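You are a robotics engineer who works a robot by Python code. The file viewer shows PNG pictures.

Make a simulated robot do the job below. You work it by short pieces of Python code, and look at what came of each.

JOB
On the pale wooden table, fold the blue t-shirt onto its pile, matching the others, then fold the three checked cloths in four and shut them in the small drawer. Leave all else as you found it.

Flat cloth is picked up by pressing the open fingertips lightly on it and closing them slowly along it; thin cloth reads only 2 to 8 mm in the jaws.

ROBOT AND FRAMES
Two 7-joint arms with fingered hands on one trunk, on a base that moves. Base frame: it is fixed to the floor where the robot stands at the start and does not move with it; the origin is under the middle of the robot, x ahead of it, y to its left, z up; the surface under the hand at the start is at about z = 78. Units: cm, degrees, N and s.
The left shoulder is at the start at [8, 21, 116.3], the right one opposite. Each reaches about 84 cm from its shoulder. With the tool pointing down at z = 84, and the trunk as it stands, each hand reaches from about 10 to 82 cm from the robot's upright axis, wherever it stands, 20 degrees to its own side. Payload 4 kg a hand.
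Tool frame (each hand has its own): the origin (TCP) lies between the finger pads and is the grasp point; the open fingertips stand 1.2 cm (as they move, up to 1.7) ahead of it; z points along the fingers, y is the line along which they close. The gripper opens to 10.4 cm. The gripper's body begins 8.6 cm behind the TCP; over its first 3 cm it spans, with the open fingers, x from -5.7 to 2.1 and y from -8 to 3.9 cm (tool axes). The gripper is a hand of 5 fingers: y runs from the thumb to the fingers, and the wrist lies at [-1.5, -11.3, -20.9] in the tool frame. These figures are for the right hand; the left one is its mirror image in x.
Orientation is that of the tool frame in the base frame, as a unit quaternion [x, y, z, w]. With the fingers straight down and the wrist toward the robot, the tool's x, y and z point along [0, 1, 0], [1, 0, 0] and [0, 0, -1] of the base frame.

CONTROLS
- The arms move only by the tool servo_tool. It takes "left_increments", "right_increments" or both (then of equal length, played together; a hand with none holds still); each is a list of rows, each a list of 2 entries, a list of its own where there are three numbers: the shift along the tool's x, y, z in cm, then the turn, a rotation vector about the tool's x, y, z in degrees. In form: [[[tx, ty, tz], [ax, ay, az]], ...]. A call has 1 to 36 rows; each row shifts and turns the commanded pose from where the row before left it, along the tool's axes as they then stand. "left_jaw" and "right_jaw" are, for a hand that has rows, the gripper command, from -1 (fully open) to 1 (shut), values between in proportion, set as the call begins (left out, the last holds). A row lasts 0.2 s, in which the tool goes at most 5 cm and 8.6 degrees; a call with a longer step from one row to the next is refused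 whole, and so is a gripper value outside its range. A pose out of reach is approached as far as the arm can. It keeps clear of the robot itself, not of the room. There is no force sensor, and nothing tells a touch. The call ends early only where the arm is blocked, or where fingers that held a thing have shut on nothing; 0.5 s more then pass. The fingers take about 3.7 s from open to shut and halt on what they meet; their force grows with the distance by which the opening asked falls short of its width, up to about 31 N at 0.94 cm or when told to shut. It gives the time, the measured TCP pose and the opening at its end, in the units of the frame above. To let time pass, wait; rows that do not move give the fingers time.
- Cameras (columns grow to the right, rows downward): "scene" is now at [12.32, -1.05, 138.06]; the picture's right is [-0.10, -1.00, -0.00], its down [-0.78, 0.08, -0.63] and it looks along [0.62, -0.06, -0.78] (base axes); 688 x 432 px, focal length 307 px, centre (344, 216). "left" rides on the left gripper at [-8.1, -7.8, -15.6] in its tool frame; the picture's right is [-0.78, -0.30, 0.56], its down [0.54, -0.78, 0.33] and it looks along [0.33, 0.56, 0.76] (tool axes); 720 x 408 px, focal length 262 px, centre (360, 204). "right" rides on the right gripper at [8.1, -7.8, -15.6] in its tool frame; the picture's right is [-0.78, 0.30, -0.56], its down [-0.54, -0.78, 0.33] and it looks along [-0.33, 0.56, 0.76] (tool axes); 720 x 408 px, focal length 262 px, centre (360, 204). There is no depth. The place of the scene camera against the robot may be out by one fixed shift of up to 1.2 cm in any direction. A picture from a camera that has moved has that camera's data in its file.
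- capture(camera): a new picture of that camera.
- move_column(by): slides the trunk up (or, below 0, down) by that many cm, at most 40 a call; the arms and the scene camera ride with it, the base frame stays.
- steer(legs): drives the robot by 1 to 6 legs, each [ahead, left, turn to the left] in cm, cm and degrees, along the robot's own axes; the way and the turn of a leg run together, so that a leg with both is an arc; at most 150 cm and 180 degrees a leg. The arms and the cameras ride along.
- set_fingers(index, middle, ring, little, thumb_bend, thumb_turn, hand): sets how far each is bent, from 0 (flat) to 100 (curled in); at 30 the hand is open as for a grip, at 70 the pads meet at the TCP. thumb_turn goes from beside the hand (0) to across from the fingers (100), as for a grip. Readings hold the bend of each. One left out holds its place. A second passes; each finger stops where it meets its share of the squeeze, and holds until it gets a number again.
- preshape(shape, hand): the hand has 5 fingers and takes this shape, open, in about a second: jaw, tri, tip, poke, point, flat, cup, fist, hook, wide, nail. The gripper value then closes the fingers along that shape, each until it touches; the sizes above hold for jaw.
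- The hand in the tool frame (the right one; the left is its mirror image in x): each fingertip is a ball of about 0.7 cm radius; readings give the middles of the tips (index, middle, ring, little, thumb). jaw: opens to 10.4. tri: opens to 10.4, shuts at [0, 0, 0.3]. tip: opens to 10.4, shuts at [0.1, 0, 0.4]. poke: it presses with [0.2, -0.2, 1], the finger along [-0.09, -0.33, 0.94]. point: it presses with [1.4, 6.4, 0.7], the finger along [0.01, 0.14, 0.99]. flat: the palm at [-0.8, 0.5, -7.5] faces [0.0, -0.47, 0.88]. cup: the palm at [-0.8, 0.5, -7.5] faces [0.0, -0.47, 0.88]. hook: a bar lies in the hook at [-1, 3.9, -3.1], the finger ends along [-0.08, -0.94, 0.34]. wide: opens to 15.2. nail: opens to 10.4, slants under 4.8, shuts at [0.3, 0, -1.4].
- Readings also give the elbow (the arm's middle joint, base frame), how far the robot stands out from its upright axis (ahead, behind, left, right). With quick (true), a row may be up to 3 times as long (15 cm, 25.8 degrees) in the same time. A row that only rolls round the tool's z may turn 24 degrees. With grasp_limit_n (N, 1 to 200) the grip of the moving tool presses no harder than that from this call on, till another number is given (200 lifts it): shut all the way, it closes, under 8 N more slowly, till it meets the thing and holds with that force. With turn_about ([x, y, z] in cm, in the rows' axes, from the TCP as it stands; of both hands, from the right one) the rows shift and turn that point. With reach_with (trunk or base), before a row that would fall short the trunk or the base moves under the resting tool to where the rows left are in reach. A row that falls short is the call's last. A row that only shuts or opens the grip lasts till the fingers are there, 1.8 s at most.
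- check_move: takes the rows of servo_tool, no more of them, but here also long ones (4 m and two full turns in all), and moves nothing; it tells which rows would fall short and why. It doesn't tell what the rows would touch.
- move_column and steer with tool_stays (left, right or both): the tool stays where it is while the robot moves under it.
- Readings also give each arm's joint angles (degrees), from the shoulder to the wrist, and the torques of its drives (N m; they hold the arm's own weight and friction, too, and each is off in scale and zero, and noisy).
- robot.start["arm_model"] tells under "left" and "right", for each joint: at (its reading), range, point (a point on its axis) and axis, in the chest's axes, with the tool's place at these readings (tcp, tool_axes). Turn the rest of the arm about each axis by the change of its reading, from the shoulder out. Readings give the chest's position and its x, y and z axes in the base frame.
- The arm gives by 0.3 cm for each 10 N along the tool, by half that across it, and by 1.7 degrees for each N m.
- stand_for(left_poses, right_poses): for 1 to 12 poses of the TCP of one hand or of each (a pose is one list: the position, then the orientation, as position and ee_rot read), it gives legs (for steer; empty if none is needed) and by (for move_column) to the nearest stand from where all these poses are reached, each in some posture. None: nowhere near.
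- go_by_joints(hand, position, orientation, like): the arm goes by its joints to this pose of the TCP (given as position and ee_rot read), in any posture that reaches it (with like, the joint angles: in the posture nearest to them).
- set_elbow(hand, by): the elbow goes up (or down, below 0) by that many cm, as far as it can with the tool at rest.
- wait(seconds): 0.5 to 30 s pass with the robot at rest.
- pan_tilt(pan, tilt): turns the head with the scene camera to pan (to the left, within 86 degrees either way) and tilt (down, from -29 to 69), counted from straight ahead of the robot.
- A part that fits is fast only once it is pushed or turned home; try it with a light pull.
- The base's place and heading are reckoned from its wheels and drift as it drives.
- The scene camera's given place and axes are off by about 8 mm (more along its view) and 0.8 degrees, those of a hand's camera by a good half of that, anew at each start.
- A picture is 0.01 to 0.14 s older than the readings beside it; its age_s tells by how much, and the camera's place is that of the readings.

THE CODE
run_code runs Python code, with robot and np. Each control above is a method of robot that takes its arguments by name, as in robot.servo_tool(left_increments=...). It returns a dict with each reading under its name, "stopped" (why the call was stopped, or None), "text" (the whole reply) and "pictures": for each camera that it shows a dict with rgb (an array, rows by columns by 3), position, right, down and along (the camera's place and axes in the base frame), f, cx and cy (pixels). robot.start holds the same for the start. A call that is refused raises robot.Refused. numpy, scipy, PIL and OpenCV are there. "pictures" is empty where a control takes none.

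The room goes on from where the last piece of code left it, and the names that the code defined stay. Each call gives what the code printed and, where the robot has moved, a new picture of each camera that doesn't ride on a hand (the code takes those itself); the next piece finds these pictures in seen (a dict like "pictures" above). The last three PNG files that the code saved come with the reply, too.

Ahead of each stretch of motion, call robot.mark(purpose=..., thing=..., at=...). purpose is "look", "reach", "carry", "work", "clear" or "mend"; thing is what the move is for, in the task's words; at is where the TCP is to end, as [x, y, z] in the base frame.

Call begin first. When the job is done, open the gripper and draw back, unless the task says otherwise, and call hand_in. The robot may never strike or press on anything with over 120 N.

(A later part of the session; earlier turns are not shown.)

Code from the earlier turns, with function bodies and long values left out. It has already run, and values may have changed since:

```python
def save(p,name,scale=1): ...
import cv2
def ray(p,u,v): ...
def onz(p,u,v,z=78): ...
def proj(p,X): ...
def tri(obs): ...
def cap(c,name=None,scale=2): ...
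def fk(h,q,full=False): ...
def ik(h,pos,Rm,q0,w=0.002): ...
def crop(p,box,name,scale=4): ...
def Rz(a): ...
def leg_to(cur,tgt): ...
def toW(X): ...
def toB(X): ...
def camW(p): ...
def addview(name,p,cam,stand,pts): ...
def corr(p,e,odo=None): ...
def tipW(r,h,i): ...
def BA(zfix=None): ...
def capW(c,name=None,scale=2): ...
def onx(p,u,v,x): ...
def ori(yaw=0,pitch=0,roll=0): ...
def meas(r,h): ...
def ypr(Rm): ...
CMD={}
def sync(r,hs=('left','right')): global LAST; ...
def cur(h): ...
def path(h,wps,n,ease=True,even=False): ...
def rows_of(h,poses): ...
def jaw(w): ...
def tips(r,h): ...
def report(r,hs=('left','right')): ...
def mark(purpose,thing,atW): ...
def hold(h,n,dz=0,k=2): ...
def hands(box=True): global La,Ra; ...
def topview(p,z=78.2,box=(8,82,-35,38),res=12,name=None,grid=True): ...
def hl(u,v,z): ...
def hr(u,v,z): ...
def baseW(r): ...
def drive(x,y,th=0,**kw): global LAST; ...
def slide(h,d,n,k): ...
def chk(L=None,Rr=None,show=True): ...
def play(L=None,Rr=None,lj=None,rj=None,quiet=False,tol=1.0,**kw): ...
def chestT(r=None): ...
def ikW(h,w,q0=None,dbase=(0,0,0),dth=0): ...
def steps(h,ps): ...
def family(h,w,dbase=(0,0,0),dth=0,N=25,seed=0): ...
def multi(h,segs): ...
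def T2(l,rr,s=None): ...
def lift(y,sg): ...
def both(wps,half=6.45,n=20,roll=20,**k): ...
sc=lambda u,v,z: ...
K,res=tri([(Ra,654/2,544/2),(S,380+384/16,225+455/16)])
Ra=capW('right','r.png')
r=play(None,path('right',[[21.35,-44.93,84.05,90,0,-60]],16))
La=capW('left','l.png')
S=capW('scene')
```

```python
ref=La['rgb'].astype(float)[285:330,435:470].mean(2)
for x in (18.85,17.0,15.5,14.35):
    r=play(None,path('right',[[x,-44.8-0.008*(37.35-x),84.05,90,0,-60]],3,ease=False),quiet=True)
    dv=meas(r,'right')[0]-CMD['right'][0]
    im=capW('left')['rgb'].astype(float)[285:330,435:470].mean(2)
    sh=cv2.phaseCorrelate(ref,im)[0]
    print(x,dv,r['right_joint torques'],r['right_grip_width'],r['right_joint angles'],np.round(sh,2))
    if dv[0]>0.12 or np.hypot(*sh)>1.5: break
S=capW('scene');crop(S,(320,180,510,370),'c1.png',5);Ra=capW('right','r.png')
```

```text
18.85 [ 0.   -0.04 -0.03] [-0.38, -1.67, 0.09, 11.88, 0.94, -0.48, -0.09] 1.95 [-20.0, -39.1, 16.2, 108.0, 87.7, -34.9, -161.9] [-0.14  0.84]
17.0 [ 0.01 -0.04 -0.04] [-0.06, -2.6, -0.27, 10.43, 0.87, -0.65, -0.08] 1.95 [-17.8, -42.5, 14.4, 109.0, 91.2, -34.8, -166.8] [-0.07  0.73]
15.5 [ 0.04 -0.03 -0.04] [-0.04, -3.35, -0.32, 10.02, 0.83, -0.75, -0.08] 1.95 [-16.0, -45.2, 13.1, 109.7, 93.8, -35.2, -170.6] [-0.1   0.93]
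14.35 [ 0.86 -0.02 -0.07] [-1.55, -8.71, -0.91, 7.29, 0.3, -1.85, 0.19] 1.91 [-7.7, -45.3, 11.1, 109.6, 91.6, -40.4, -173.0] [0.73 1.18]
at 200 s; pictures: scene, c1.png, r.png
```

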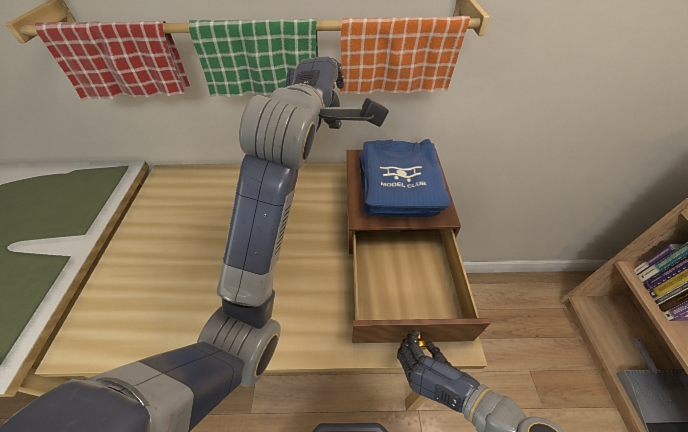

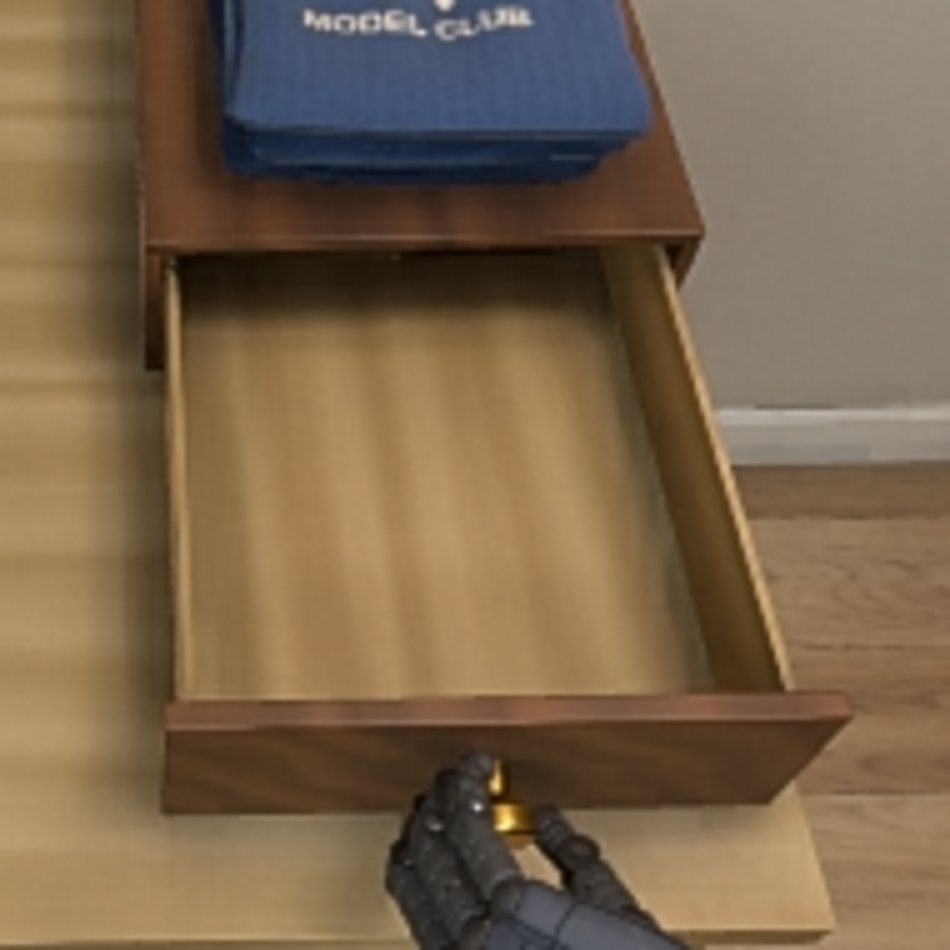

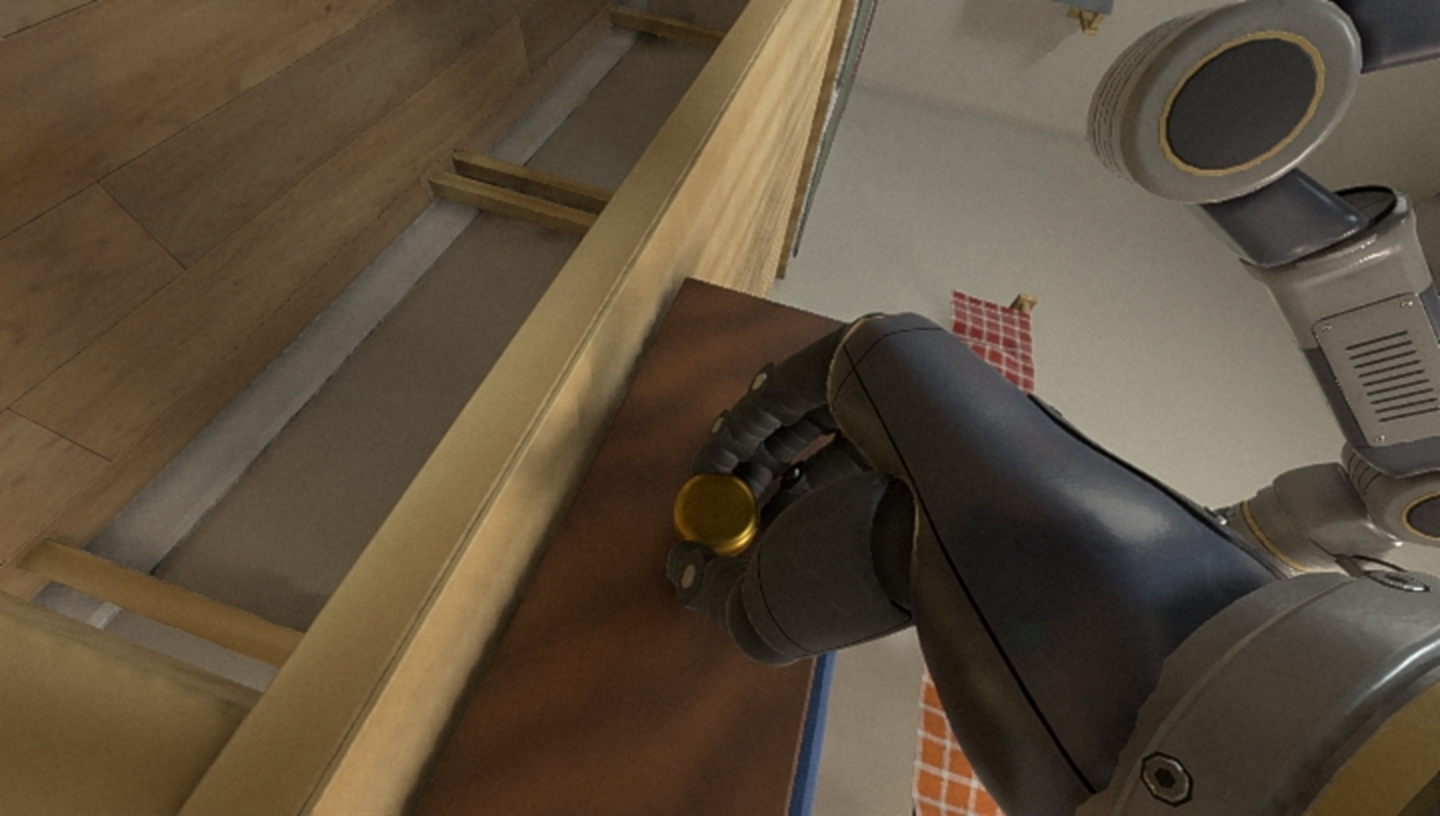

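```python
sc=lambda u,v,z:onz(S,320+u/5,180+v/5,z)
print('panel top',sc(166,703,88.8),sc(840,693,88.8),sc(165,727,88.8),'box top edge',sc(146,242,88.8),sc(703,235,88.8))
for z in (86,87,87.5): print(z,'side tops',sc(176,695,z),sc(189,695,z),sc(783,688,z),sc(793,688,z),sc(168,275,z),sc(665,250,z))
for z in (79.5,80,80.5): print(z,'floor right',sc(712,690,z),sc(600,250,z))
mark('clear','knob of the small drawer',[14,-45,92])
r=play(None,slide('right',[0.9,0,0],7,1),rj=5.5,grasp_limit_n=200,quiet=True,tol=1.5)
report(r,['right'])
seg=[([[14,-45,88,86,0,-56],[15,-46,97,65,10,-35],[30,-50,110,25,28,-5],[46,-52,119,0,38,12]],24)]
print(steps('right',multi('right',seg)));chk(None,multi('right',seg))
```

```text
panel top [ 18.8  -31.98  88.8 ] [ 19.06 -58.14  88.8 ] [ 17.86 -31.92  88.8 ] box top edge [ 41.28 -31.46  88.8 ] [ 41.46 -58.27  88.8 ]
86 side tops [ 20.19 -32.45  86.  ] [ 20.18 -32.98  86.  ] [ 20.35 -57.19  86.  ] [ 20.35 -57.6   86.  ] [ 41.34 -32.56  86.  ] [ 42.67 -57.46  86.  ]
87 side tops [ 19.8  -32.42  87.  ] [ 19.8  -32.94  87.  ] [ 19.96 -56.76  87.  ] [ 19.96 -57.16  87.  ] [ 40.61 -32.54  87.  ] [ 41.92 -57.02  87.  ]
87.5 side tops [ 19.61 -32.41  87.5 ] [ 19.61 -32.93  87.5 ] [ 19.77 -56.55  87.5 ] [ 19.77 -56.94  87.5 ] [ 40.25 -32.52  87.5 ] [ 41.55 -56.81  87.5 ]
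79.5 floor right [ 22.79 -56.76  79.5 ] [ 47.56 -56.69  79.5 ]
80 floor right [ 22.59 -56.57  80.  ] [ 47.19 -56.5   80.  ]
80.5 floor right [ 22.4  -56.38  80.5 ] [ 46.82 -56.31  80.5 ]
t 201.6 stopped None
right [ 15.18 -44.93  84.04] [ 90.     0.04 -59.96] dev [-0.07  0.06 -0.01] w 5.48 bend [49.0, 49.0, 49.0, 49.0, 49.0, 100.0] 
   q [-8.3, -44.6, 11.5, 109.6, 90.4, -40.7, -171.3] tq [1.14, -2.95, 0.69, 8.22, 0.74, -0.23, -0.06] elb [-30.5  -54.79 106.3 ] 
   tipz [83.33 84.8  86.38 88.43 83.88]
(np.float64(3.2), np.float64(8.0))
right hand would fall short: row 9, 10, 11, 12, 13, 14, 15, 16 (row 9: the arm would meet the robot's body; short by 1.1 cm and 3.0 degrees; another posture of the arm reaches the last pose; with reach_with the robot looks for a place from which the rows are in reach)
at 202 s; pictures: scene
```

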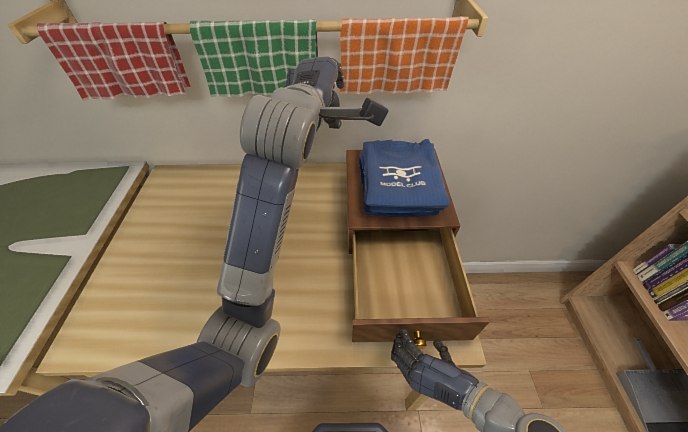

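```python
ya,yb=-32.6,-51.9
for first in ([[14.2,-45,88.5,88,0,-58],[17,-45.5,95,82,3,-50],[30,-48,104,55,16,-28],[44,-51,118,18,32,2]],
              [[14.2,-45,88.5,86,0,-58],[18,-47,95,75,3,-48],[34,-50,105,50,16,-25],[46,-51,119,15,32,2]]):
    Rp=path('right',first+[[58,yb,131,0,40,12]],30)
    Lp=path('left',[[52,-31,125,0,39,-12],[58,ya,131,0,40,-12]],30)
    print(steps('right',Rp))
    if chk(Lp,Rp): break
else: raise SystemExit
mark('reach','orange checked cloth on the rail',[65,yb,125])
r=play(Lp,Rp,lj=5,rj=5)
La=capW('left','l.png');Ra=capW('right','r.png');S=capW('scene')
```

```text
(np.float64(2.9), np.float64(6.4))
every row is in reach
t 208.6 stopped None
left [ 57.92 -32.46 131.05] [ -0.31  39.94 -11.74] dev [-0.08  0.14  0.05] w 4.98 bend [51.0, 51.0, 51.0, 51.0, 51.0, 100.0] 
   q [-17.3, 73.8, -6.0, 64.1, -8.8, -61.3, 21.1] tq [-0.14, 15.48, 0.28, 5.04, -0.18, 1.38, -0.03] elb [ 18.94 -18.25 116.  ] 
   tipz [132.93 132.76 132.78 133.54 128.77]
right [ 57.92 -51.86 131.04] [ 0.27 39.91 11.66] dev [-0.08  0.04  0.04] w 4.98 bend [51.0, 51.0, 50.0, 50.0, 51.0, 100.0] 
   q [-3.0, 72.0, 16.6, 71.9, 8.7, -68.5, -12.3] tq [0.69, 15.06, -0.54, 6.1, 0.37, 0.93, -0.08] elb [ 19.76 -49.99 115.2 ] 
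   tipz [132.88 132.65 132.71 133.54 128.66]
at 209 s; pictures: scene, l.png, r.png
```

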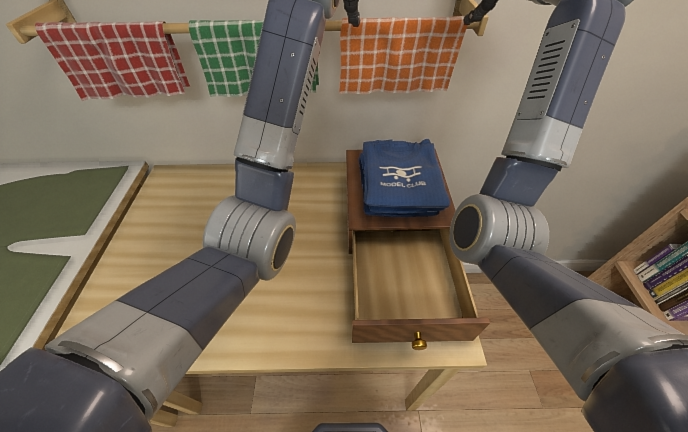

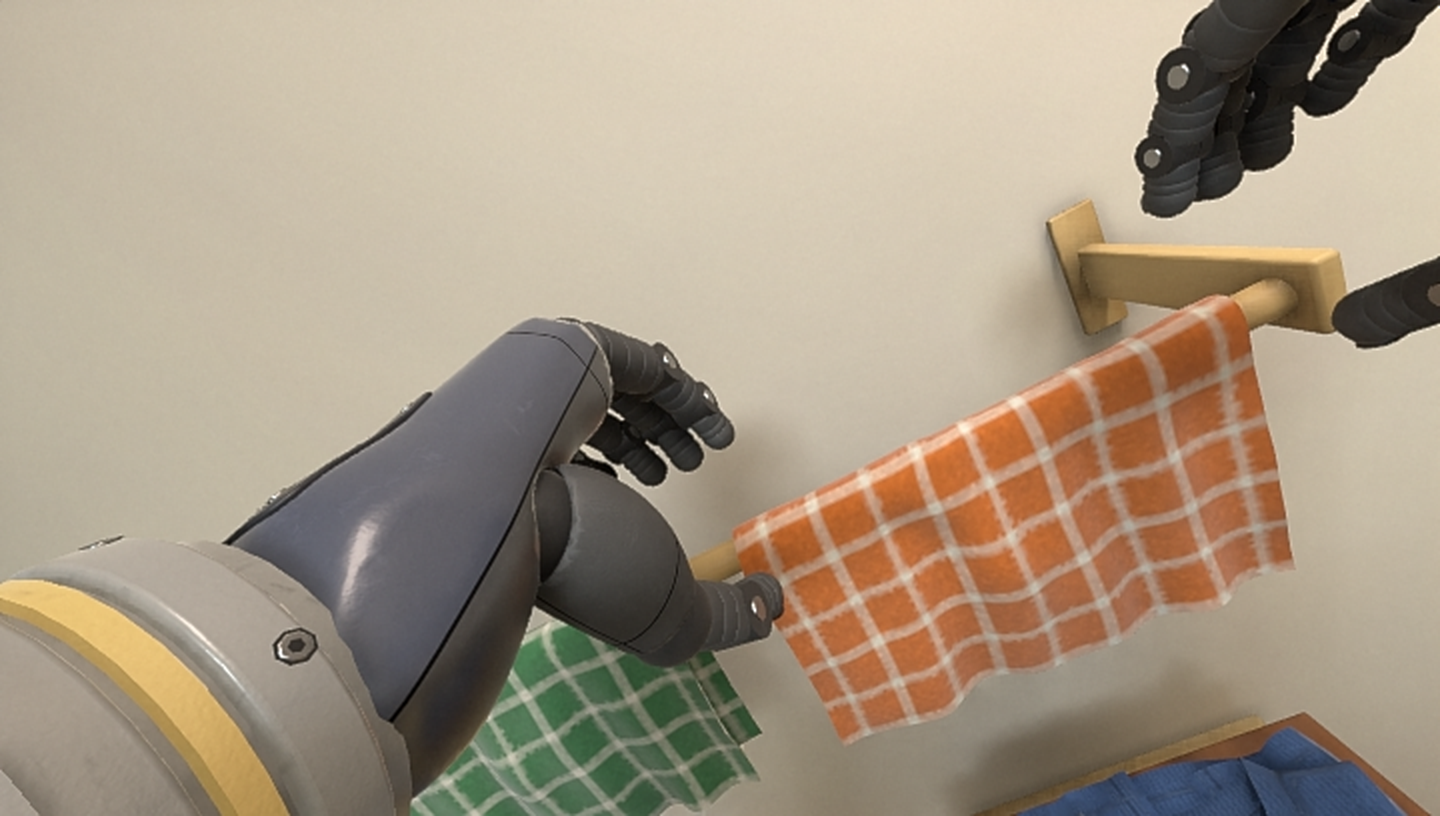

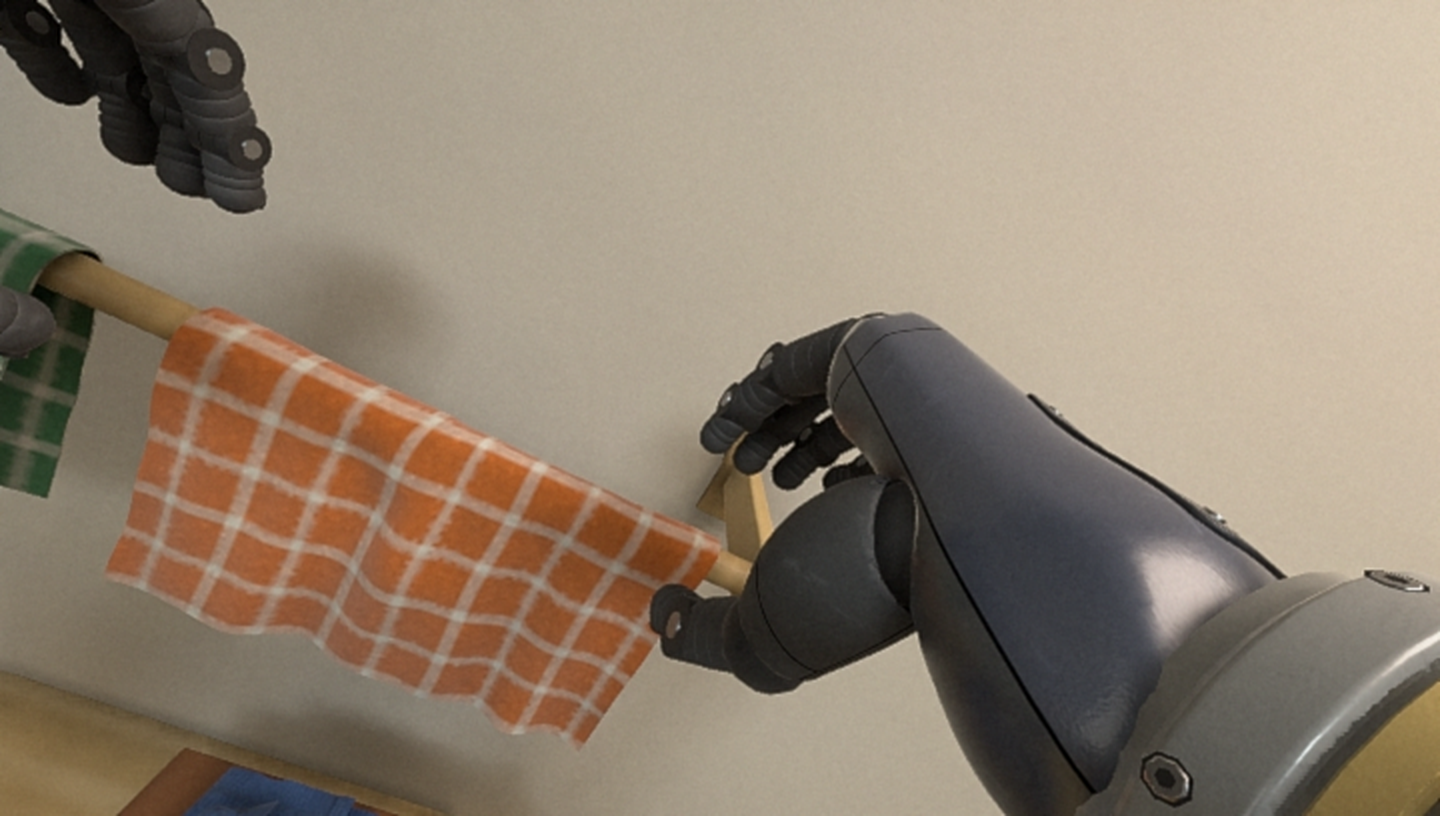

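```python
for nme,l,rr in [('v1h1',(762,528),(231,330)),('v2h1',(812,503),(303,364)),('v3h1',(866,480),(368,394)),('v6h1',(1018,405),(538,468)),('v7h1',(1077,374),(594,492)),('v2h2',(829,551),(273,417)),('v7h2',(1101,427),(568,541)),('v8h2',(1163,402),(618,567)),('v2h3',(856,603),(254,470)),('BL',(845,745),(106,573)),('BR',(1293,567),(581,749)),('grBRback',(761,733),(48,497))]:
    print(nme,*T2(l,rr))
def tang(p,pts):
    out=[]
    for u,v in pts:
        o,d=ray(p,u/2,v/2); out.append((o[[0,2]],d[[0,2]]/np.linalg.norm(d[[0,2]])))
    return out
TL=tang(Ra,[(150,289),(130,324),(738,557),(725,588)])+tang(La,[(712,548),(722,579),(1250,285),(1265,321)])
for o,d in TL: print(o,np.degrees(np.arctan2(d[1],d[0])).round(2),'z at 64.7',(o[1]+d[1]/d[0]*(64.7-o[0])).round(2))
crop(S,(300,0,360,50),'c1.png',14)
print(onx(S,328,19.5,64.7),onx(S,328,31,64.7))
```

```text
v1h1 [ 63.48 -32.05 126.49] 0.5
v2h1 [ 63.84 -34.76 126.29] 0.9
v3h1 [ 63.74 -37.58 126.27] 0.3
v6h1 [ 64.27 -45.32 126.13] 0.1
v7h1 [ 64.28 -48.15 126.23] 0.1
v2h2 [ 63.79 -34.31 123.4 ] 1.5
v7h2 [ 63.85 -48.14 123.47] 0.1
v8h2 [ 63.8  -50.9  123.32] 0.3
v2h3 [ 63.7  -34.19 120.22] 0.8
BL [ 63.51 -29.54 111.7 ] 0.5
BR [ 63.78 -54.28 111.43] 0.8
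grBRback [ 65.75 -24.57 112.3 ] 0.1
[ 41.67 139.3 ] -30.26 z at 64.7 125.87
[ 41.67 139.3 ] -33.71 z at 64.7 123.94
[ 41.67 139.3 ] -29.87 z at 64.7 126.07
[ 41.67 139.3 ] -33.44 z at 64.7 124.09
[ 40.93 139.35] -29.21 z at 64.7 126.06
[ 40.93 139.35] -32.63 z at 64.7 124.13
[ 40.93 139.35] -28.82 z at 64.7 126.27
[ 40.93 139.35] -32.27 z at 64.7 124.34
[ 64.7  -27.56 125.86] [ 64.7  -27.45 123.81]
at 209 s; pictures: c1.png
```

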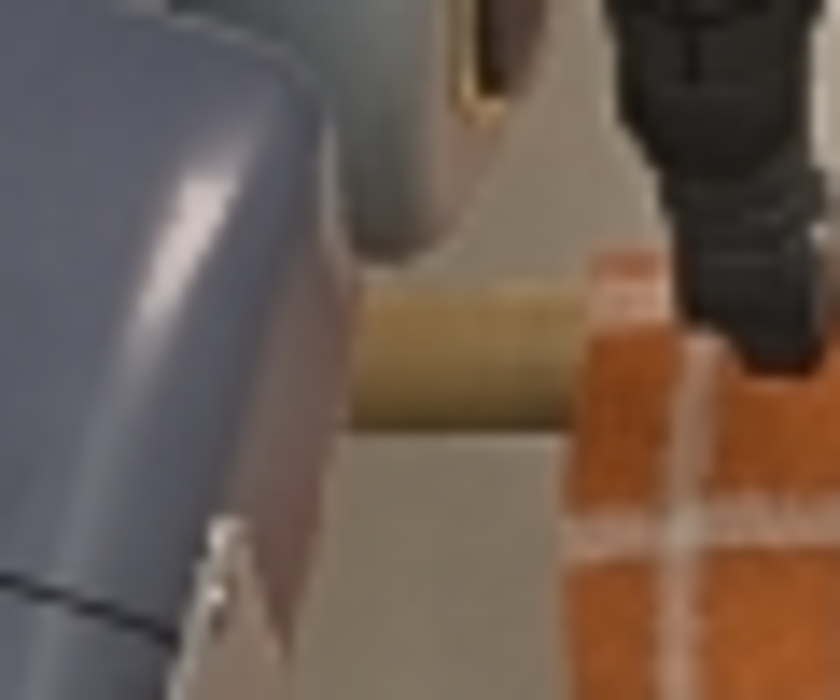

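```python
print('bracket',onx(La,1282/2,299/2,65.05),'cloth R edge',onx(La,1236/2,302/2,64.2),onx(Ra,718/2,545/2,64.2),'L edge',onx(La,735/2,530/2,63.9),onx(Ra,200/2,312/2,63.9))
ya,yb=-32.7,-51.9
def rod(y): return np.array([64.75-0.015*(y+33),y,125.0])
def zax(p): return np.array([np.sin(np.radians(p)),0,-np.cos(np.radians(p))])
pt=40
Lp=path('left',[[*(rod(ya)-3*zax(pt)),0,pt,-12],[*(rod(ya)+0.0*zax(pt)),0,pt,-12]],10)
Rp=path('right',[[*(rod(yb)-3*zax(pt)),0,pt,12],[*(rod(yb)+0.0*zax(pt)),0,pt,12]],10)
r=play(Lp,Rp,lj=3.6,rj=3.6)
La=capW('left','l.png');Ra=capW('right','r.png')
```

```text
bracket [ 65.05 -57.46 124.76] cloth R edge [ 64.2  -55.02 126.1 ] [ 64.2  -54.79 126.5 ] L edge [ 63.9  -30.72 126.86] [ 63.9  -30.48 126.34]
t 211.0 stopped None
left [ 64.71 -32.59 125.01] [ -0.24  39.8  -11.8 ] dev [-0.03  0.11  0.01] w 3.46 bend [56.0, 56.0, 57.0, 56.0, 57.0, 100.0] 
   q [-16.0, 75.1, -5.5, 45.4, -9.1, -43.7, 22.7] tq [-0.06, 16.82, 0.39, 5.97, -0.27, 1.33, 0.0] elb [ 19.31 -17.65 116.6 ] 
   tipz [126.46 126.12 126.17 127.06 123.18]
right [ 64.96 -51.89 125.03] [ 0.14 39.88 11.7 ] dev [-0.07  0.01  0.03] w 3.76 bend [56.0, 56.0, 56.0, 56.0, 55.0, 100.0] 
   q [-1.5, 72.4, 17.0, 53.5, 12.1, -51.3, -17.4] tq [0.25, 16.04, -0.43, 7.75, 0.32, 0.92, -0.05] elb [ 19.82 -50.69 115.3 ] 
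   tipz [126.43 126.17 126.33 127.09 123.13]
at 212 s; pictures: scene, l.png, r.png
```

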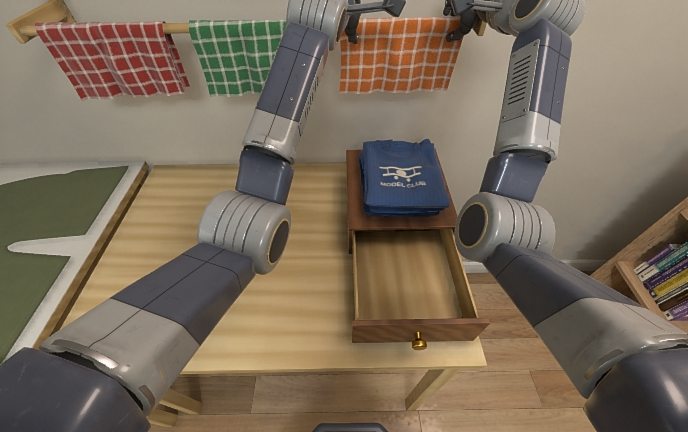

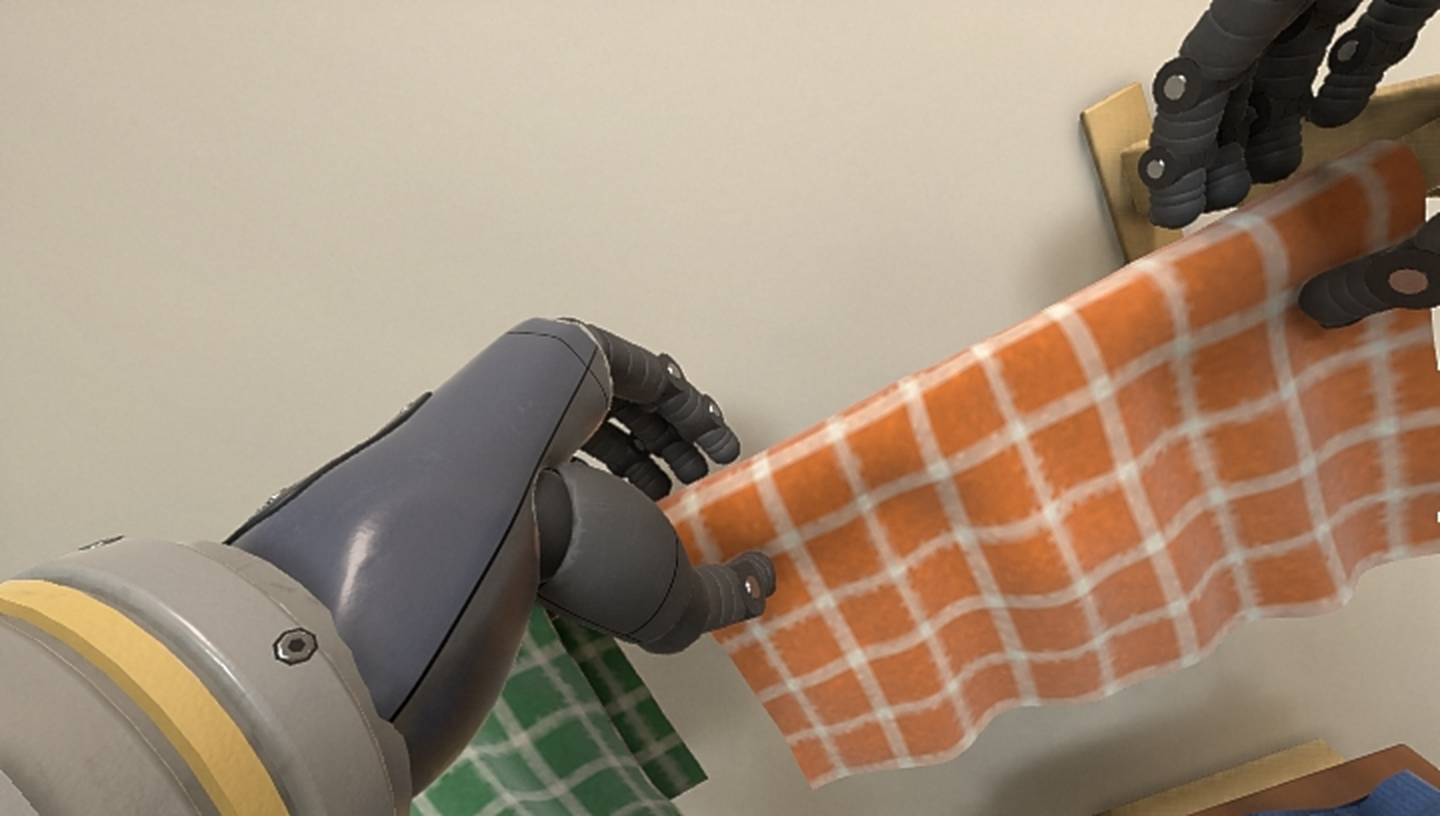

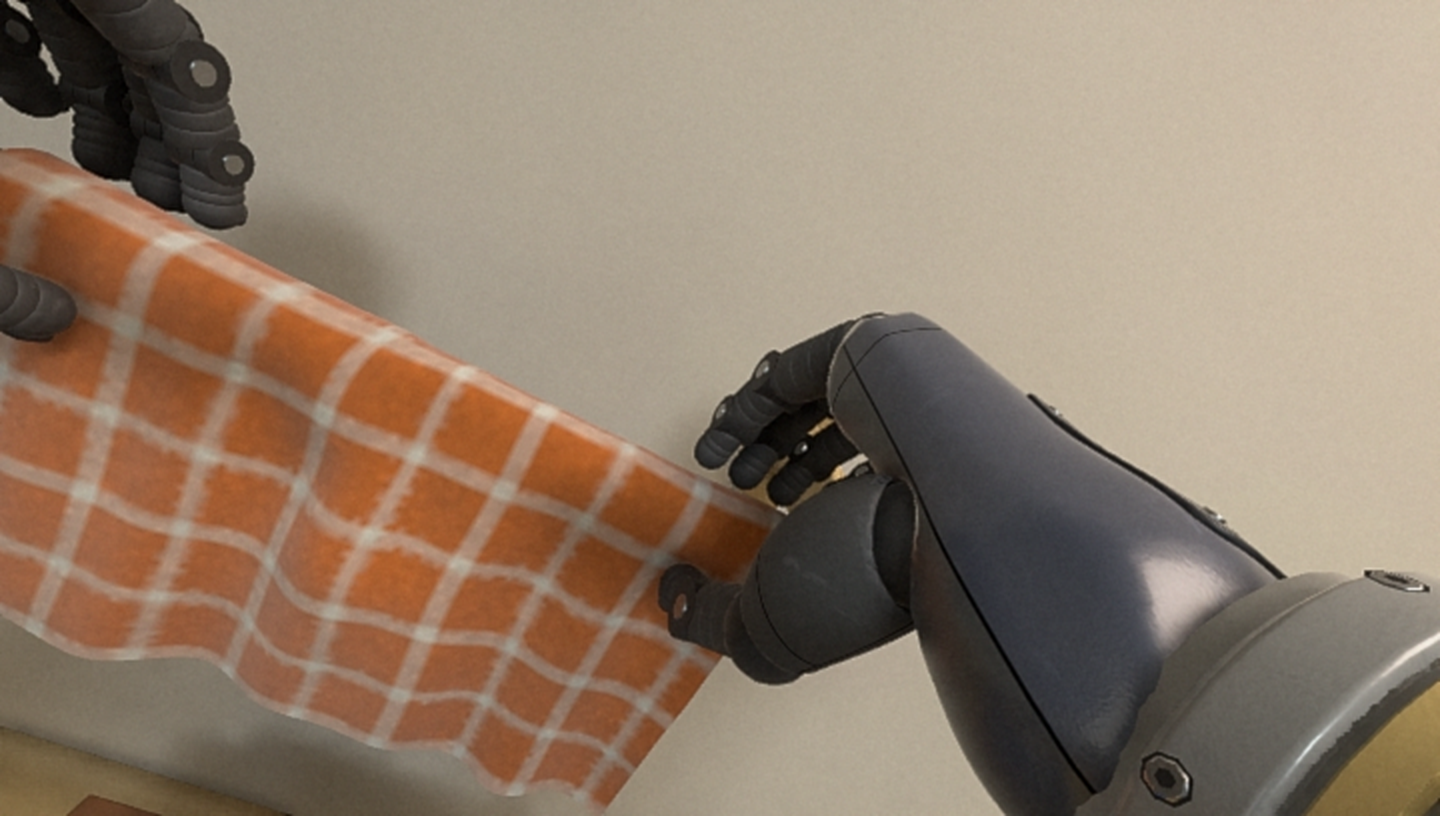

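```python
mark('work','orange checked cloth, gather its middle line and lift it off the rail',[62,yb,128])
def rodpinch(h,pt):
    c=cur(h);P=np.tile(c,(15,1));s=np.r_[np.zeros(4),np.arange(1,9)*0.29,np.full(3,2.32)]
    P[:,:3]-=np.outer(s,zax(pt));return P
r=play(rodpinch('left',pt),rodpinch('right',pt),lj=0,rj=0,grasp_limit_n=10)
print(r['left_fingertips'],r['right_fingertips'])
La=capW('left','l.png');Ra=capW('right','r.png')
```

```text
t 216.7 stopped None
left [ 63.22 -32.6  126.73] [ -0.24  39.8  -11.8 ] dev [-0.03  0.1  -0.05] w 0.13 bend [69.0, 70.0, 71.0, 70.0, 69.0, 100.0] 
   q [-16.3, 75.0, -5.5, 49.9, -8.9, -48.1, 22.1] tq [-0.37, 17.27, 0.11, 5.55, -0.22, 1.32, -0.05] elb [ 19.26 -17.86 116.5 ] 
   tipz [126.8  126.78 126.66 127.48 126.09]
right [ 63.48 -51.85 126.74] [ 0.27 39.91 11.66] dev [-0.07  0.05 -0.04] w 0.3 bend [71.0, 70.0, 71.0, 70.0, 67.0, 100.0] 
   q [-2.5, 72.7, 18.1, 57.7, 10.2, -55.6, -16.6] tq [0.71, 15.47, -0.36, 7.28, 0.37, 0.84, -0.08] elb [ 19.85 -50.19 115.5 ] 
   tipz [126.81 126.64 126.58 127.55 126.02]
[[-0.75, 0.56, 0.54], [1.08, 0.66, 0.27], [2.65, 0.45, -0.08], [4.27, 0.82, -1.19], [-0.06, -0.76, 0.21]] [[0.61, 0.51, 0.47], [-1.12, 0.57, 0.39], [-2.63, 0.37, -0.02], [-4.27, 0.91, -1.18], [-0.02, -0.9, 0.18]]
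at 217 s; pictures: scene, l.png, r.png
```

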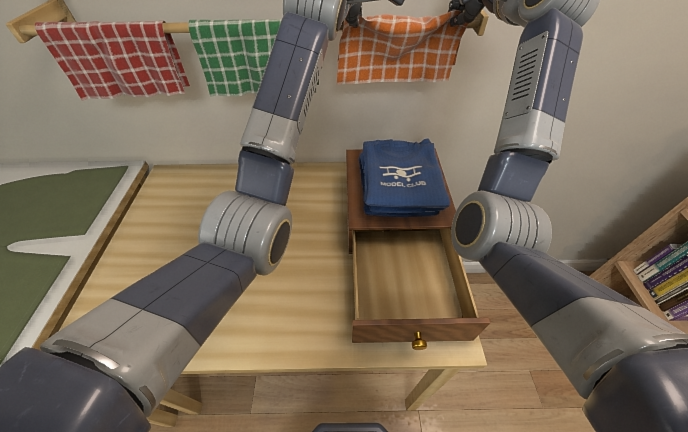

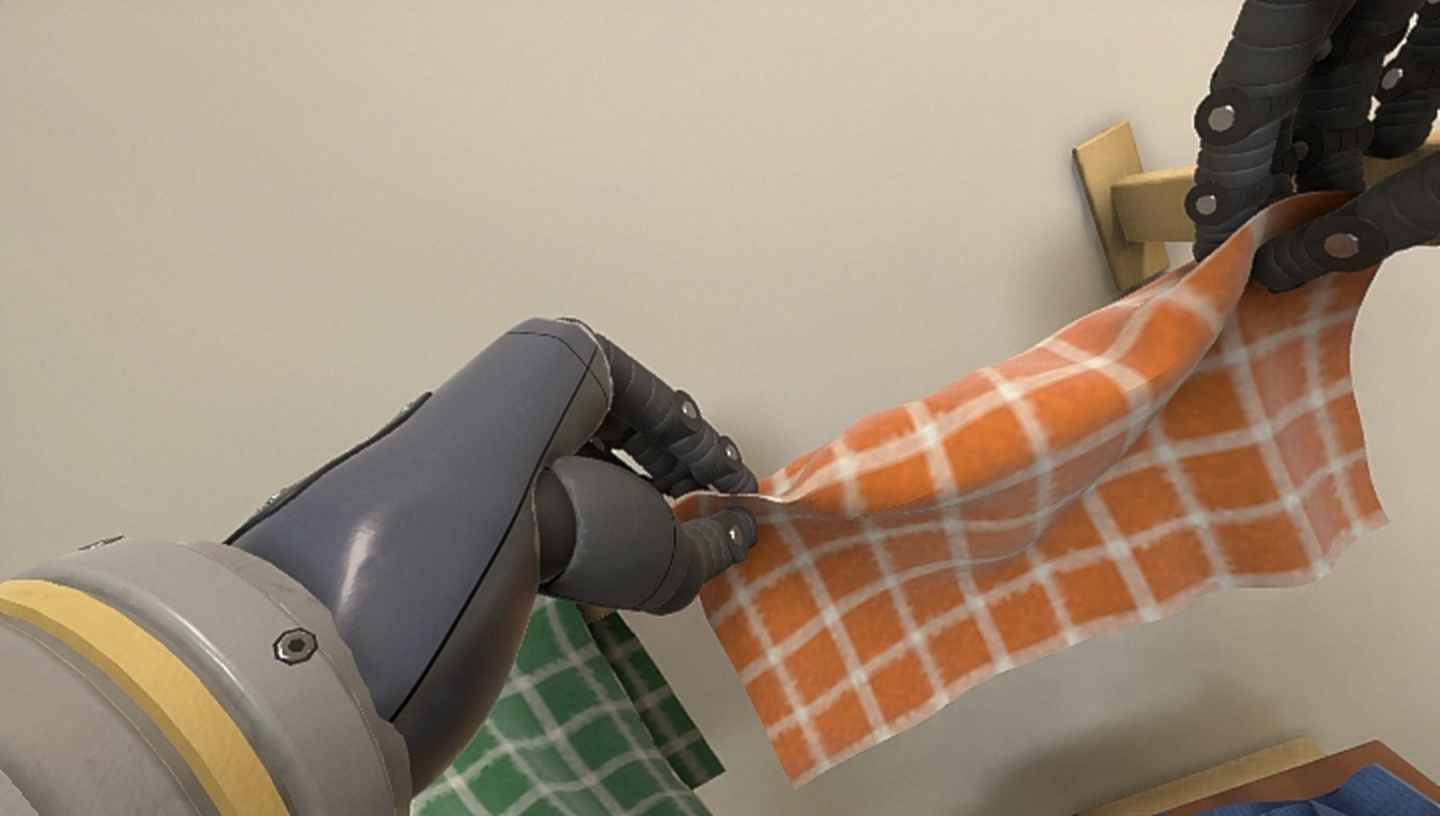

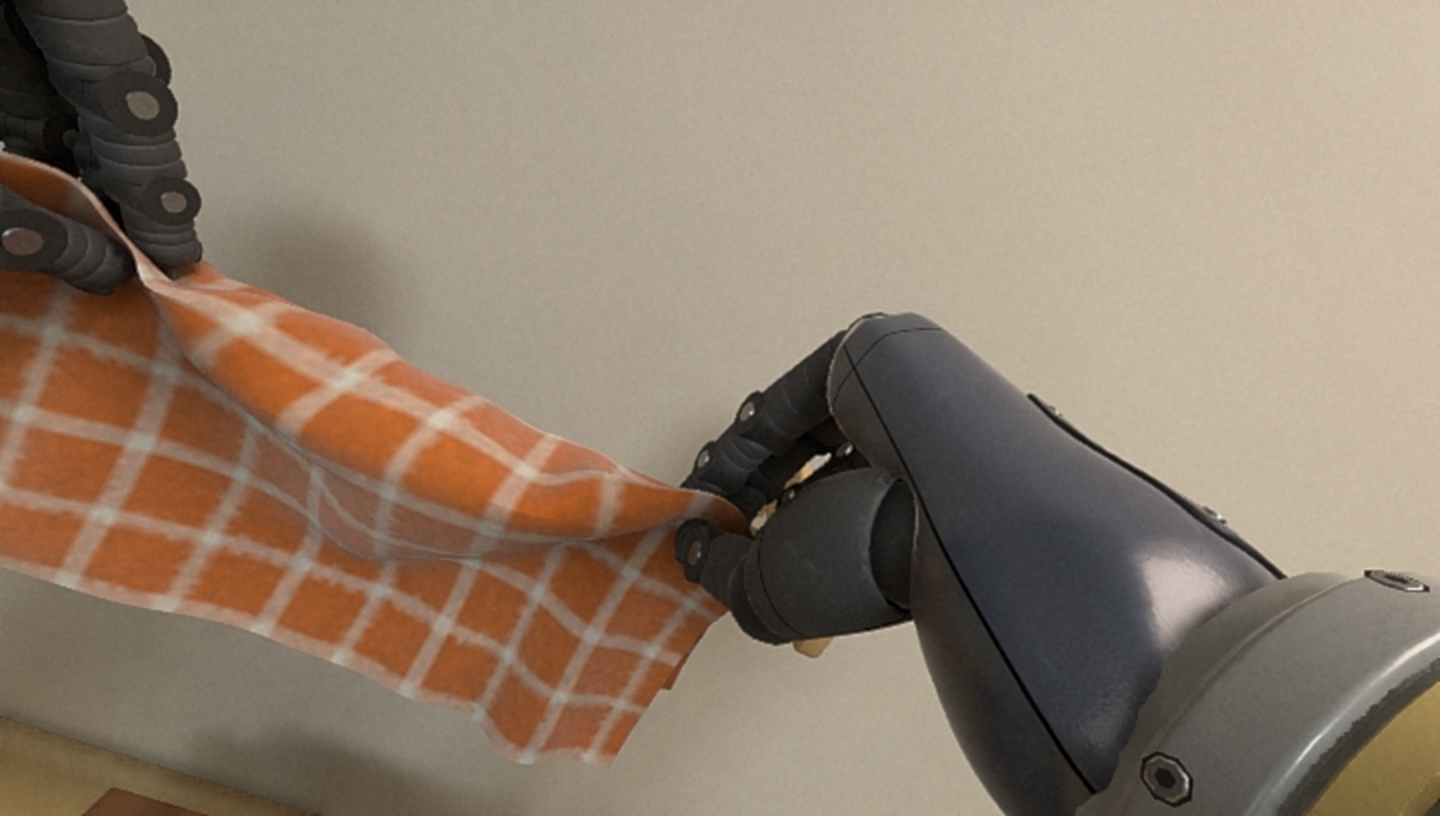

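```python
hw=9.85
Lp,Rp=both([[60.5,-42.3,131,40],[53,-41.5,133,40],[46,-34,127,38],[45,-18,112,35],[46,-9,97,33]],half=hw,roll=12,n=32)
print(steps('left',Lp))
mark('carry','orange checked cloth, halved, onto the table',[26.3,-9-hw,81])
r=play(Lp,Rp,lj=0,rj=0,grasp_limit_n=200)
La=capW('left','l.png');Ra=capW('right','r.png')
```

```text
(np.float64(3.0), np.float64(0.6))
t 224.8 stopped None
left [46.03  0.92 96.93] [  0.17  32.99 -12.08] dev [ 0.03  0.07 -0.07] w 0.0 bend [67.0, 71.0, 72.0, 72.0, 70.0, 100.0] 
   q [17.0, 21.6, 12.7, 85.1, 44.9, -52.9, -40.3] tq [-0.56, 10.04, -0.12, 6.52, 0.68, 1.04, 0.06] elb [ 0.91 -7.71 97.5 ] 
   tipz [97.03 96.74 96.61 97.5  96.49]
right [ 46.02 -18.79  96.98] [ 0.11 33.06 11.77] dev [ 0.02  0.06 -0.02] w 0.0 bend [66.0, 72.0, 73.0, 71.0, 70.0, 100.0] 
   q [-42.2, 32.1, 4.6, 70.0, -44.2, -41.2, 54.0] tq [0.91, 11.18, 0.09, 9.33, -0.38, 0.81, -0.13] elb [  2.35 -42.3   99.7 ] 
   tipz [96.98 96.58 96.61 97.65 96.57]
at 225 s; pictures: scene, l.png, r.png
```

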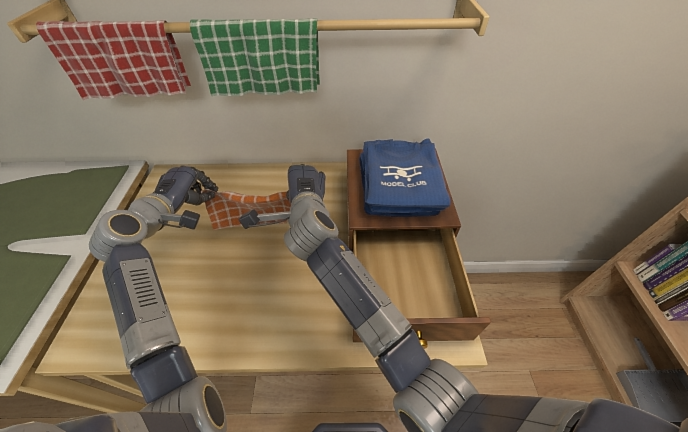

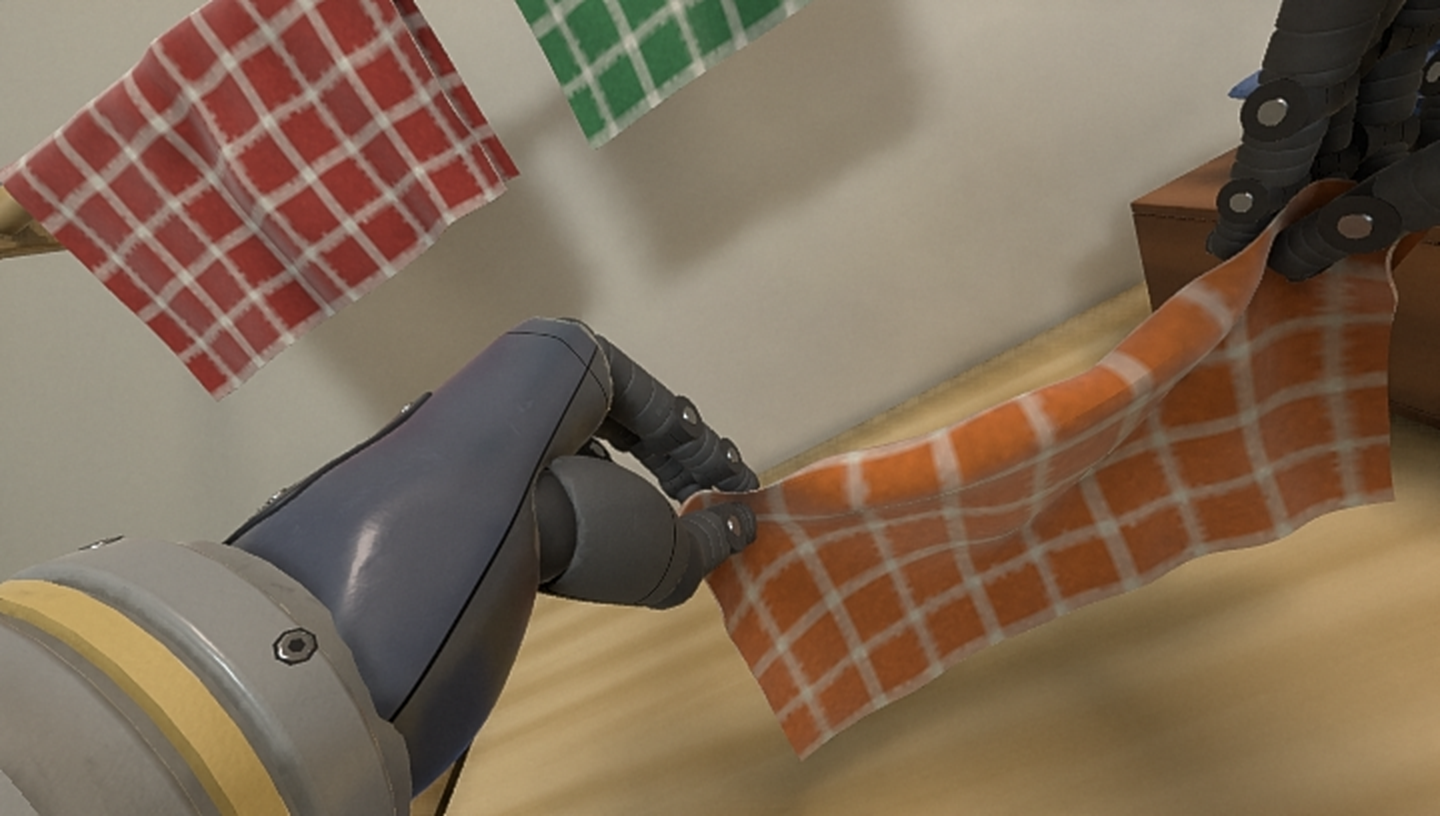

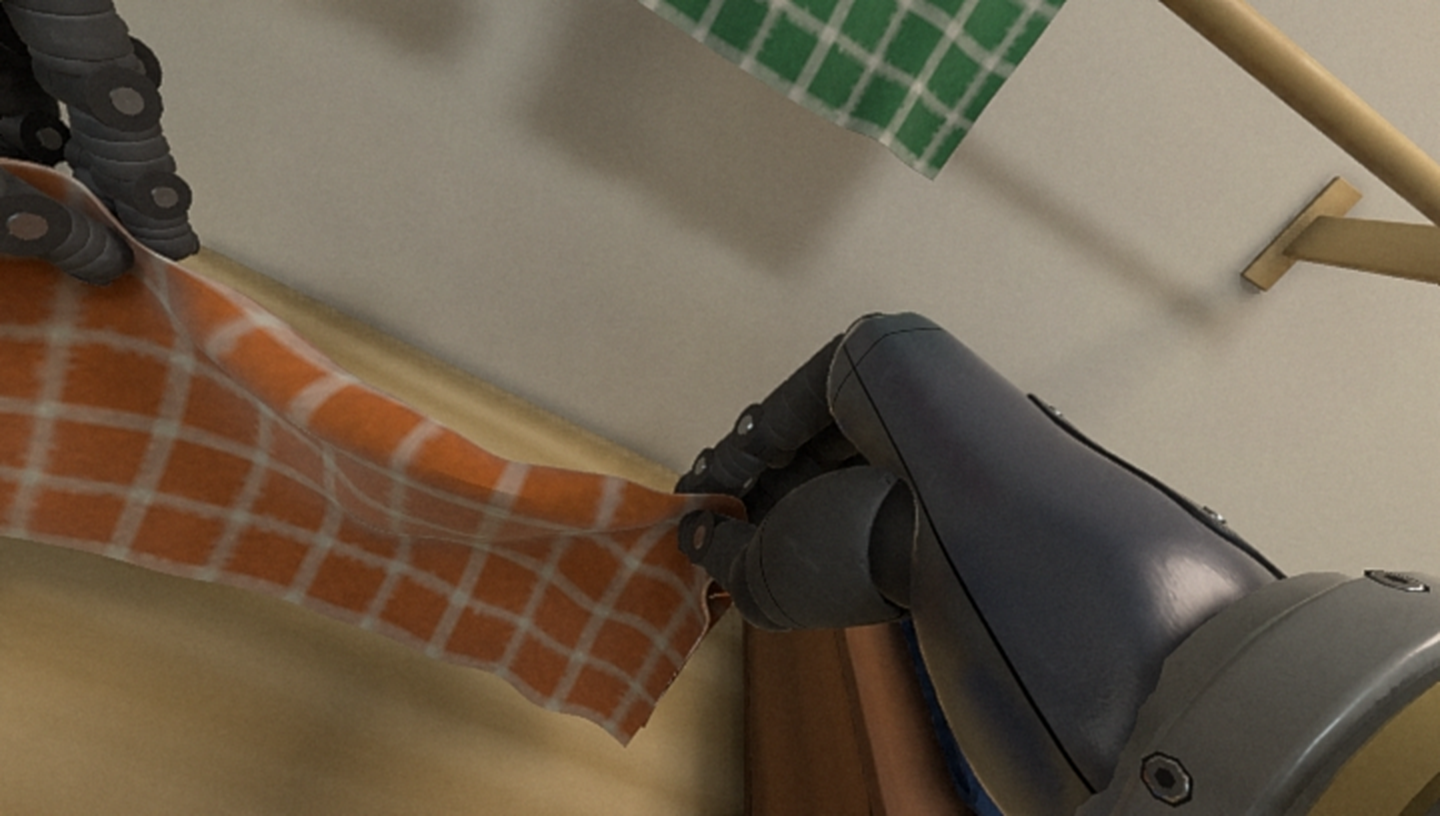

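```python
print(T2((803,760),(-1,-1))[0] if False else '', T2((1394,500),(626,745)))
Lp,Rp=both([[43.5,-9,91.5,33],[39,-9,88,34],[33,-9,84.5,35],[26.3,-9,81,35]],half=hw,roll=12,n=20)
r=play(Lp,Rp)
La=capW('left','l.png');Ra=capW('right','r.png')
S=capW('scene'); topview(S,78.4,box=(15,55,-32,14),res=20,name='t.png');
```

```text
(array([ 45.8 , -21.41,  84.22]), np.float64(1.4))
t 229.7 stopped None
left [26.3   0.87 80.96] [ -0.11  34.94 -12.21] dev [ 0.    0.02 -0.04] w 0.0 bend [67.0, 71.0, 72.0, 72.0, 70.0, 100.0] 
   q [24.5, -12.6, 20.1, 86.1, 84.7, -53.0, -86.8] tq [-0.24, 1.83, -0.1, 6.01, 0.94, 0.0, 0.11] elb [-15.39 -14.05  97.3 ] 
   tipz [81.08 80.78 80.64 81.53 80.5 ]
right [ 26.27 -18.82  80.99] [-0.15 34.82 12.08] dev [-0.03  0.03 -0.01] w 0.0 bend [66.0, 72.0, 73.0, 71.0, 70.0, 100.0] 
   q [-58.7, 5.3, -5.7, 71.3, -77.8, -52.2, 104.1] tq [0.58, 6.6, 0.32, 9.11, -0.69, -0.01, -0.13] elb [ -7.53 -51.38  96.1 ] 
   tipz [81.02 80.59 80.61 81.64 80.57]
at 230 s; pictures: scene, l.png, r.png, t.png
```

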